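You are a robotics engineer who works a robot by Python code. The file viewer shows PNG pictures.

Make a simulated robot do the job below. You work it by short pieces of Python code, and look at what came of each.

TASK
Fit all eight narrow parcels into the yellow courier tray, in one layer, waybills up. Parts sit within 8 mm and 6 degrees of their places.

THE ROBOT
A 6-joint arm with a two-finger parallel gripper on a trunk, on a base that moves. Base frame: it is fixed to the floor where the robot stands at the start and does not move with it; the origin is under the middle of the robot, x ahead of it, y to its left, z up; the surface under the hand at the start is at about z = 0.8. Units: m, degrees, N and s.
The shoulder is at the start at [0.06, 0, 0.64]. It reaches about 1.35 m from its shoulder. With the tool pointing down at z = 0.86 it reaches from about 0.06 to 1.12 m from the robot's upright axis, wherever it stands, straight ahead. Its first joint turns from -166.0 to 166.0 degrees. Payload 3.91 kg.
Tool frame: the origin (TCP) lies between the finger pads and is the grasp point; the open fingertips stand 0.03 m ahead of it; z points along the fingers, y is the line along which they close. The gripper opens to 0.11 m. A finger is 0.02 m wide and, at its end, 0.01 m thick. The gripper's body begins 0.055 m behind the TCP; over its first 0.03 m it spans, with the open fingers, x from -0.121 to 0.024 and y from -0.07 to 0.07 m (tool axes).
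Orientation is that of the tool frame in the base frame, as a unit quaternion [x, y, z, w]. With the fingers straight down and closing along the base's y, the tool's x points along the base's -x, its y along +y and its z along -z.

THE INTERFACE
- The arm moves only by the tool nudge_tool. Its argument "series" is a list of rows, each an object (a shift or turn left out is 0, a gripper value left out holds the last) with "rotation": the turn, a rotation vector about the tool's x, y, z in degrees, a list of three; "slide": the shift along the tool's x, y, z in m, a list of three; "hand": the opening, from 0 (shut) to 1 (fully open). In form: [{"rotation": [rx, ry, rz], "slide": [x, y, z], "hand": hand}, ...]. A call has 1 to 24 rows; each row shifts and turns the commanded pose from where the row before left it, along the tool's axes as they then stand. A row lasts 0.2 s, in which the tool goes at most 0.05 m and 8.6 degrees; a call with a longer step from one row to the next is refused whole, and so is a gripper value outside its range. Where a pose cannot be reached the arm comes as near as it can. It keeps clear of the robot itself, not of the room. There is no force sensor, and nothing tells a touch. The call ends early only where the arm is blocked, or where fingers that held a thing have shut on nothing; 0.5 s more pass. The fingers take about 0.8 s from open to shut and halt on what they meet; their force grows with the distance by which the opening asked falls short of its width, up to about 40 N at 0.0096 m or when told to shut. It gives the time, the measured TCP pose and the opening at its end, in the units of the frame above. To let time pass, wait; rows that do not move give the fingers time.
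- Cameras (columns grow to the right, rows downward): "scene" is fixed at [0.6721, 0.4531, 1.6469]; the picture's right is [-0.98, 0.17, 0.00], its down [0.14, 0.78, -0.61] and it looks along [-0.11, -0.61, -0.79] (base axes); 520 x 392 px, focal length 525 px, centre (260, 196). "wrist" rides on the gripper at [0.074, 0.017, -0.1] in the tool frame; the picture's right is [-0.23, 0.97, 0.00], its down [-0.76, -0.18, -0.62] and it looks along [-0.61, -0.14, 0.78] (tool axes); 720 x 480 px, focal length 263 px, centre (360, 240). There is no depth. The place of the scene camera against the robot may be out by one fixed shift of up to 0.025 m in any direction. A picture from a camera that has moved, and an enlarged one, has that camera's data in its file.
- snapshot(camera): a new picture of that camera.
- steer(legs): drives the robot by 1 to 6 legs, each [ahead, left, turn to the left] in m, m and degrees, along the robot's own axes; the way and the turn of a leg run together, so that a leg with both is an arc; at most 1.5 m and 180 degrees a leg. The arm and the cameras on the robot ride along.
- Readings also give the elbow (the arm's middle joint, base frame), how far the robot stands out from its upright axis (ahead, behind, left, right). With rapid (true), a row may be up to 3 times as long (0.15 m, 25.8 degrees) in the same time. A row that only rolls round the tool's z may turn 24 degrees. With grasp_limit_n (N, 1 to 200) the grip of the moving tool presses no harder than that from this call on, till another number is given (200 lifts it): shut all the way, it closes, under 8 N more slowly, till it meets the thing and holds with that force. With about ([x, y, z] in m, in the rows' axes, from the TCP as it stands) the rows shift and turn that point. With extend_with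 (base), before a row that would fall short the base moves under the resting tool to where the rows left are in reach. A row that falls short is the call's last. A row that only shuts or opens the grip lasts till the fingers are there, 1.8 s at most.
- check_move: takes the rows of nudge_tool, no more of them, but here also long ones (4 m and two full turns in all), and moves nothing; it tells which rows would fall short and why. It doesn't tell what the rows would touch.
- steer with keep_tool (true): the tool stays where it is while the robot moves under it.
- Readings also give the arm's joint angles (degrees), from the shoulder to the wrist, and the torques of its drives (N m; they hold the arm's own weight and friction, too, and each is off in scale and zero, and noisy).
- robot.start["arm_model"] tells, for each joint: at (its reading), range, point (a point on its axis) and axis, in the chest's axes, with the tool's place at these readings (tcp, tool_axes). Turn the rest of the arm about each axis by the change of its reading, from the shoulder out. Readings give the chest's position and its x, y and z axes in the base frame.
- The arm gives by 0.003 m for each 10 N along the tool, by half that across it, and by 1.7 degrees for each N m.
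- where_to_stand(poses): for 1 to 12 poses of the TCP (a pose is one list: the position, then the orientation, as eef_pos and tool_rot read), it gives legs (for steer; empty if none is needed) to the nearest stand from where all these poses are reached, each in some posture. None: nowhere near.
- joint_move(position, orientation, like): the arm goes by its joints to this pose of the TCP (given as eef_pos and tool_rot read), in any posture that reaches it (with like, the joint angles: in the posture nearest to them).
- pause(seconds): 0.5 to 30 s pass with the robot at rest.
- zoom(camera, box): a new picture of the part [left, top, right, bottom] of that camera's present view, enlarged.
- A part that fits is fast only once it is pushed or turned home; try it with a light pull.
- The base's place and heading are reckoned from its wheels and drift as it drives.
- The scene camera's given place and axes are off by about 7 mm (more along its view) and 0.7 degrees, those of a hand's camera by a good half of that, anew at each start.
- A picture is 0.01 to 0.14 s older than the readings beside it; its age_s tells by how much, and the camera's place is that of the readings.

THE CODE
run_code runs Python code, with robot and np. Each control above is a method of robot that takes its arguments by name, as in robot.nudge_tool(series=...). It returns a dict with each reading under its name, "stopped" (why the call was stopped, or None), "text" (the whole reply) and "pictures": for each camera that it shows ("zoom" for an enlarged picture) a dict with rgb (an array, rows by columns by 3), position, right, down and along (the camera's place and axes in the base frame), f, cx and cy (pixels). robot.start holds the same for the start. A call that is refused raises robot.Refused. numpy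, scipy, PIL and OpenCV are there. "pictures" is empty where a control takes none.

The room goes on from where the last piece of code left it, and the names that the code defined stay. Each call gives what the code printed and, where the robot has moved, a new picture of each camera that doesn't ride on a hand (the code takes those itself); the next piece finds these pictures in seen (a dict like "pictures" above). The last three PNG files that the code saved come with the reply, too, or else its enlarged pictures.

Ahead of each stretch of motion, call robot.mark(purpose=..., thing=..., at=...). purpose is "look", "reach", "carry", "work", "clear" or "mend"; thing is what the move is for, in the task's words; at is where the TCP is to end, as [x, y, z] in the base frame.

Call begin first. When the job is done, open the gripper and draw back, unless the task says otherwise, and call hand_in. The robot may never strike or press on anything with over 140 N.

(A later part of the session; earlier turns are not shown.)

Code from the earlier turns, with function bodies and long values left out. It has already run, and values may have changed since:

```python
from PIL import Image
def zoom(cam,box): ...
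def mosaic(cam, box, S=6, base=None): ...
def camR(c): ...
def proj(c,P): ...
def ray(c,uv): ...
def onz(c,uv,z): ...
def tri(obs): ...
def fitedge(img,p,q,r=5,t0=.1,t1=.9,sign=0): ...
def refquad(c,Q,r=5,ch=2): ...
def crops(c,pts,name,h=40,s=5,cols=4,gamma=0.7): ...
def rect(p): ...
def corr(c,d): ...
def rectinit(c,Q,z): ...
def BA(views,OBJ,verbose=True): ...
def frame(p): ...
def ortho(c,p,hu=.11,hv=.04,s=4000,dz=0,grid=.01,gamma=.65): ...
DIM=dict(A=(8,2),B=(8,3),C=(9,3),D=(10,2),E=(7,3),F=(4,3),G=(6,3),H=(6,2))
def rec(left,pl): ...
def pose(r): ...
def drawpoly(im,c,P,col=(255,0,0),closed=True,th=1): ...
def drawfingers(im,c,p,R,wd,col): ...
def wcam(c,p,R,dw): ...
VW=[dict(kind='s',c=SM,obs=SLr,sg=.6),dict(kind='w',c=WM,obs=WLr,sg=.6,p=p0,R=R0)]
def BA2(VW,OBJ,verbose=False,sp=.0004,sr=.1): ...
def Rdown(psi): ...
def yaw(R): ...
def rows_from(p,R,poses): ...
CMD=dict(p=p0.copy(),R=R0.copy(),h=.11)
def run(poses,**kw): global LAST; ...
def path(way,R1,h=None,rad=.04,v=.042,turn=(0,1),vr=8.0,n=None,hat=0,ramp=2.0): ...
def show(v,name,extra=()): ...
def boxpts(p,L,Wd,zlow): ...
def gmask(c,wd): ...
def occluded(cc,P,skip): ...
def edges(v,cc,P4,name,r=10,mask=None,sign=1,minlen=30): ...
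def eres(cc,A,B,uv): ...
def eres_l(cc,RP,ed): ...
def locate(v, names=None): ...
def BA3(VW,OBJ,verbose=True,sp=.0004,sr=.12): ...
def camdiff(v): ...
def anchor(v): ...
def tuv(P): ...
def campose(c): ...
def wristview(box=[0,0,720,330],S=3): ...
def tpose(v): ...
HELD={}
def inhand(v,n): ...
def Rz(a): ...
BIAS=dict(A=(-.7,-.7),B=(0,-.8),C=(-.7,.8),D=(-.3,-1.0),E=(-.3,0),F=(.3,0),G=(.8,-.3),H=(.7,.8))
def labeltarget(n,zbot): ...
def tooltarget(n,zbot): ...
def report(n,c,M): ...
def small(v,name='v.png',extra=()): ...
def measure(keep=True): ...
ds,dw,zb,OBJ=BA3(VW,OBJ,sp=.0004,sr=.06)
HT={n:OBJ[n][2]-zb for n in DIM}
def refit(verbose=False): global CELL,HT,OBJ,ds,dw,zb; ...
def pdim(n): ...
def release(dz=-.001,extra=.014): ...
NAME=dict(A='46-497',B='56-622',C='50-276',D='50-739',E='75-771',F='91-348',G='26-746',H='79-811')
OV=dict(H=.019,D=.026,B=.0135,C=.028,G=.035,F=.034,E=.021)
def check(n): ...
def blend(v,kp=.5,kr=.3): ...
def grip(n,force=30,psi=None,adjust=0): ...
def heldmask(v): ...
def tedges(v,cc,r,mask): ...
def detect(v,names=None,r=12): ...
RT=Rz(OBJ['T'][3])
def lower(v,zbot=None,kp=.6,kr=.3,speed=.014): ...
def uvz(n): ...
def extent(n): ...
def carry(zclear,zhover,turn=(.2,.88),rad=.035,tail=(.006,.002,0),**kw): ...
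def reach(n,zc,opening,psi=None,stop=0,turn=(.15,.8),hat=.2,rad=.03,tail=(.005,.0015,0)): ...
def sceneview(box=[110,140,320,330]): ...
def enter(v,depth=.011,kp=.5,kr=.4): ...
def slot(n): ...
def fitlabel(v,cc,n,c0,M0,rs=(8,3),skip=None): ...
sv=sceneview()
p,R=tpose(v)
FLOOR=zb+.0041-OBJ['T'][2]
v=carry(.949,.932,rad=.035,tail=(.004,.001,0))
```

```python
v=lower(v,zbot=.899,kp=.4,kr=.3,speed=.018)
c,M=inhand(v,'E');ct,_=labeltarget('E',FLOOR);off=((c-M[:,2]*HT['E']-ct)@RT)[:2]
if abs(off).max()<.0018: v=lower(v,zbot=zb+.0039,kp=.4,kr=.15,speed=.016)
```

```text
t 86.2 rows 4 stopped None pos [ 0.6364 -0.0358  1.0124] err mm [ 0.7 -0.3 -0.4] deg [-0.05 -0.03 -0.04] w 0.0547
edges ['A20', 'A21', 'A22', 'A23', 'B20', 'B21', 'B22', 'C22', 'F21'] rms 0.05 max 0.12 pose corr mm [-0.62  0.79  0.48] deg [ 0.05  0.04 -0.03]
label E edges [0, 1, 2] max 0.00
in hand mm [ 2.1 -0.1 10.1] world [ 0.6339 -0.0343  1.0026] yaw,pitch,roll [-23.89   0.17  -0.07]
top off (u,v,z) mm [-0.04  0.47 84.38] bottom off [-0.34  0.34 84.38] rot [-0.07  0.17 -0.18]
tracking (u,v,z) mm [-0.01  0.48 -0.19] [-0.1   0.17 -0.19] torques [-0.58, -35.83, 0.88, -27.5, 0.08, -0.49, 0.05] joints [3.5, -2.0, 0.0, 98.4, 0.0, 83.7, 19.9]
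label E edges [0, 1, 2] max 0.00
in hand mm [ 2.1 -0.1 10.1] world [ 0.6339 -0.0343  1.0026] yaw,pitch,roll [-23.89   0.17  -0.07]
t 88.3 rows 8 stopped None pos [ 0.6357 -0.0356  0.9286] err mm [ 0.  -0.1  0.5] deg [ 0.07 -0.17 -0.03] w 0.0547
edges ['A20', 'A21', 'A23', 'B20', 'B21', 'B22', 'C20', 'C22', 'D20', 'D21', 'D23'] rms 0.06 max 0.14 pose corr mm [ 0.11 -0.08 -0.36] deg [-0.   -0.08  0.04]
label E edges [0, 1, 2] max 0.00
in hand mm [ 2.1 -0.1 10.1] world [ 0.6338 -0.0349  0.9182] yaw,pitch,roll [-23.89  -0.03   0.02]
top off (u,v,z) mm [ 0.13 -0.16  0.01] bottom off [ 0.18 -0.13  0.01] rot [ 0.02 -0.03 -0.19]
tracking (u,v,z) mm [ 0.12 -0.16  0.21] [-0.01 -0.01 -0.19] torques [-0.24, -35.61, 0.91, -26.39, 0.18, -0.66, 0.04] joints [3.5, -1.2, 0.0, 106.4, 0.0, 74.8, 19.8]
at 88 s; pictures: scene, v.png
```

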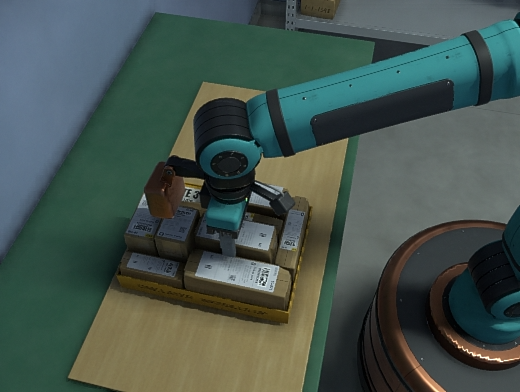

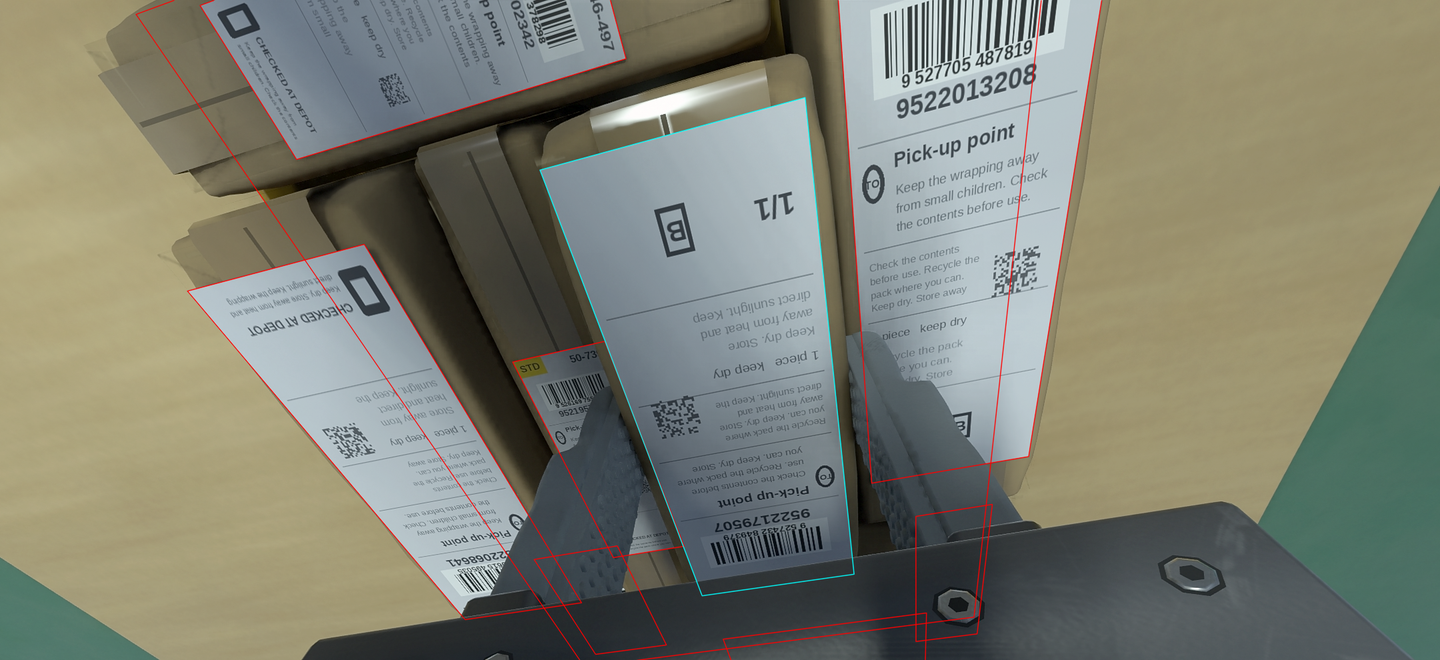

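```python
v=release(dz=0,extra=.016)
end=[.55,-.20,1.09]
robot.mark(purpose='clear',thing='yellow courier tray',at=end)
run(path([[*CMD['p'][:2],1.03],end],CMD['R'],h=.11,hat=.15,rad=.05))
sv=sceneview();print(detect(sv,[n+'2' for n in DIM]+['T'],5));VW.append(sv)
v=wristview();locate(v);VW.append(v);refit()
RP={n:rect(OBJ[n]) for n in OBJ};print('scene residual max px',abs(eres_l(sv['cc'],RP,sv['ed'])).max())
for n in DIM:
    q=tuv(OBJ[n+'2'][:3])[0];uv,a=slot(n)
    print(NAME[n],'off mm',((q[:2]-uv)*1e3).round(1),'deg',round(OBJ[n+'2'][3]-OBJ['T'][3]-a,2),'rise over board mm',round((OBJ[n+'2'][2]-OBJ[n][2])*1e3,1))
Image.fromarray(sv['c']['rgb']).save('s.png')
```

```text
t 88.8 rows 1 stopped None pos [ 0.6354 -0.036   0.9264] err mm [-0.3 -0.5 -1.7] deg [-0.02 -0.03 -0.03] w 0.0704
edges ['A20', 'A21', 'A23', 'B20', 'B21', 'B22', 'C20', 'C22', 'D20', 'D21', 'D23'] rms 0.07 max 0.16 pose corr mm [0.09 0.13 0.31] deg [-0.01 -0.06 -0.03]
label E edges [0, 1, 2] max 0.02
in hand mm [ 2.  -0.4  9.1] world [ 0.6337 -0.0352  0.9181] yaw,pitch,roll [-23.88  -0.02   0.2 ]
top off (u,v,z) mm [ 0.12 -0.44 -0.06] bottom off [ 0.16 -0.07 -0.06] rot [ 0.2  -0.02 -0.18]
t 91.1 rows 9 stopped None pos [ 0.5517 -0.2     1.0904] err mm [1.7 0.  0.4] deg [ 0.09 -0.06 -0.03] w 0.1096
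['A20', 'A21', 'A22', 'A23', 'B20', 'B21', 'B22', 'B23', 'C20', 'C21', 'C22', 'C23', 'D20', 'E20', 'E21', 'E22', 'E23', 'F20', 'F21', 'F22', 'F23', 'G20', 'G21', 'G22', 'G23', 'H20', 'H21', 'H22', 'H23', 'T0']
edges ['A20', 'A21', 'B20', 'B21', 'B22', 'B23', 'C22', 'C23', 'D21', 'D22', 'E20', 'E21', 'E22', 'E23', 'F20', 'F21', 'G21', 'R0', 'R2', 'R3', 'T3'] rms 0.17 max 0.48 pose corr mm [-0.22  0.34 -0.27] deg [ 0.08 -0.07  0.02]
T [  0.6608  -0.0683   0.8516 -23.7014   0.2944   0.2186] cell 0.018943963718273126 zb 0.8103600232918698
scene residual max px 0.25757258715783876
46-497 off mm [-1.2 -2. ] deg 0.1 rise over board mm 4.2
56-622 off mm [-0.6 -0.9] deg -0.22 rise over board mm 4.2
50-276 off mm [1.  1.7] deg 0.1 rise over board mm 4.2
50-739 off mm [-2.3  0.1] deg 0.1 rise over board mm 4.2
75-771 off mm [-0.3  0.5] deg -0.18 rise over board mm 4.2
91-348 off mm [0.4 2.5] deg -0.17 rise over board mm 4.6
26-746 off mm [ 1.3 -0.1] deg 0.04 rise over board mm 4.1
79-811 off mm [1.  2.1] deg 0.03 rise over board mm 4.1
at 91 s; pictures: scene, v.png, s.png
```

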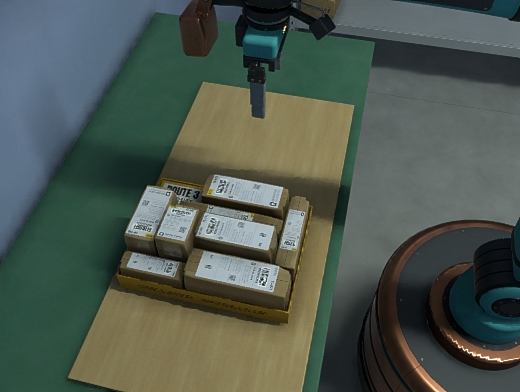

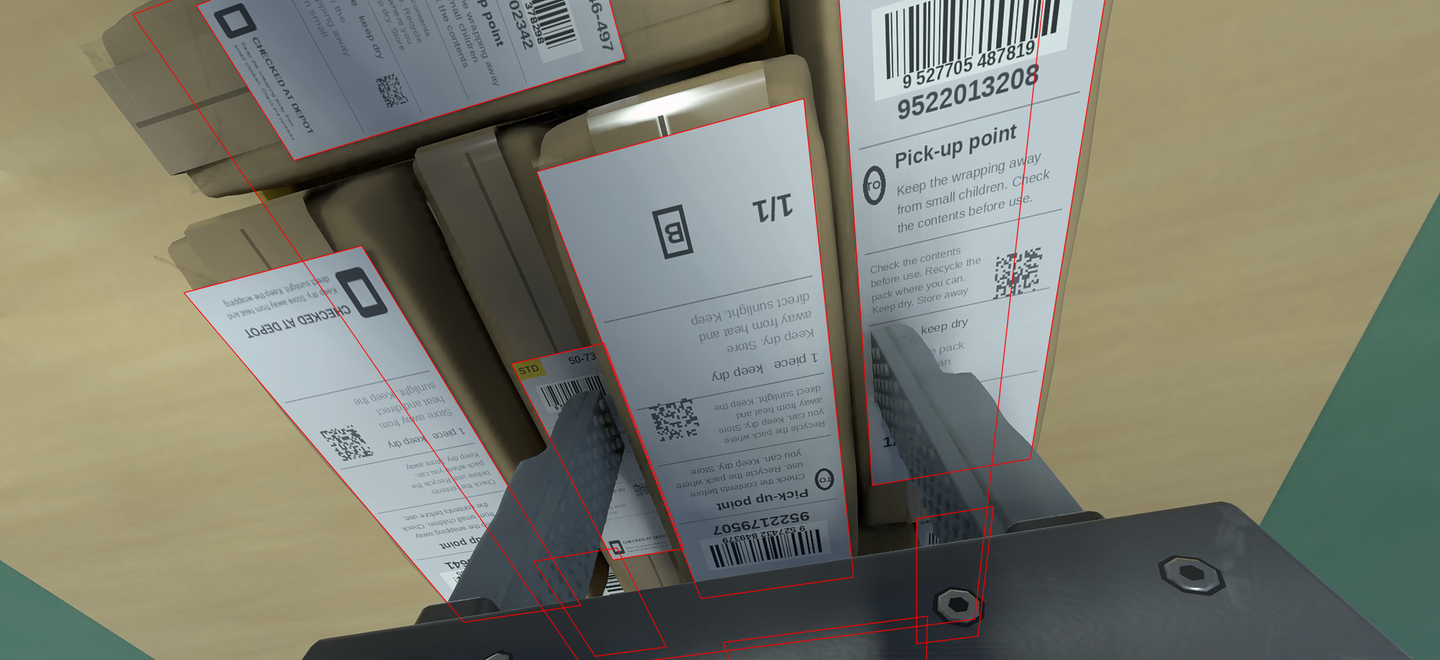

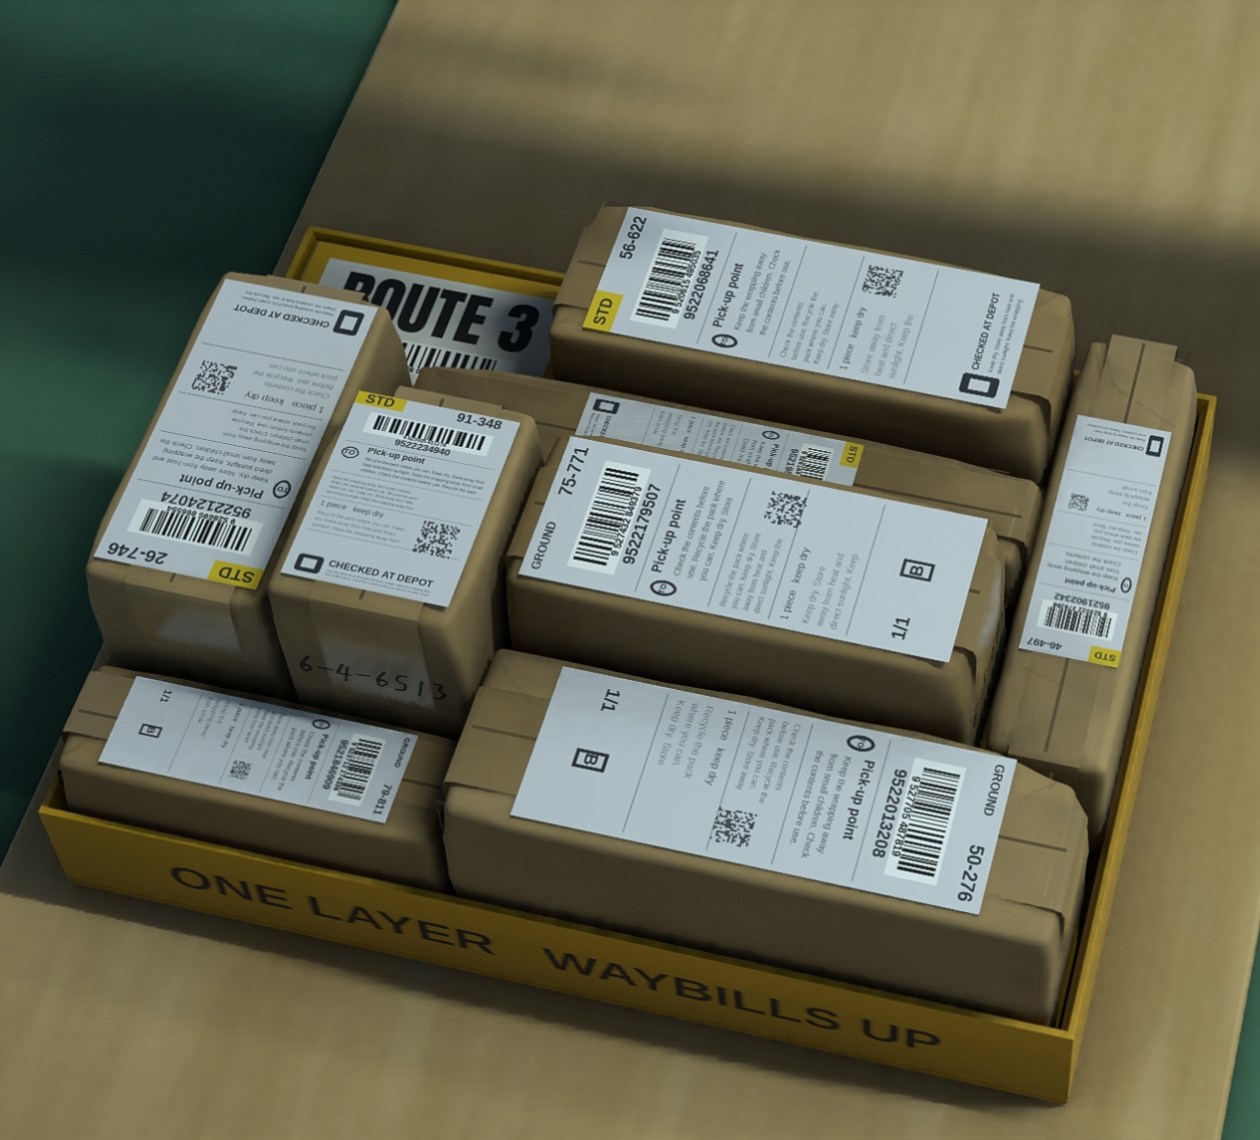

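Request:
hand_in()

```text
Handed in.
```

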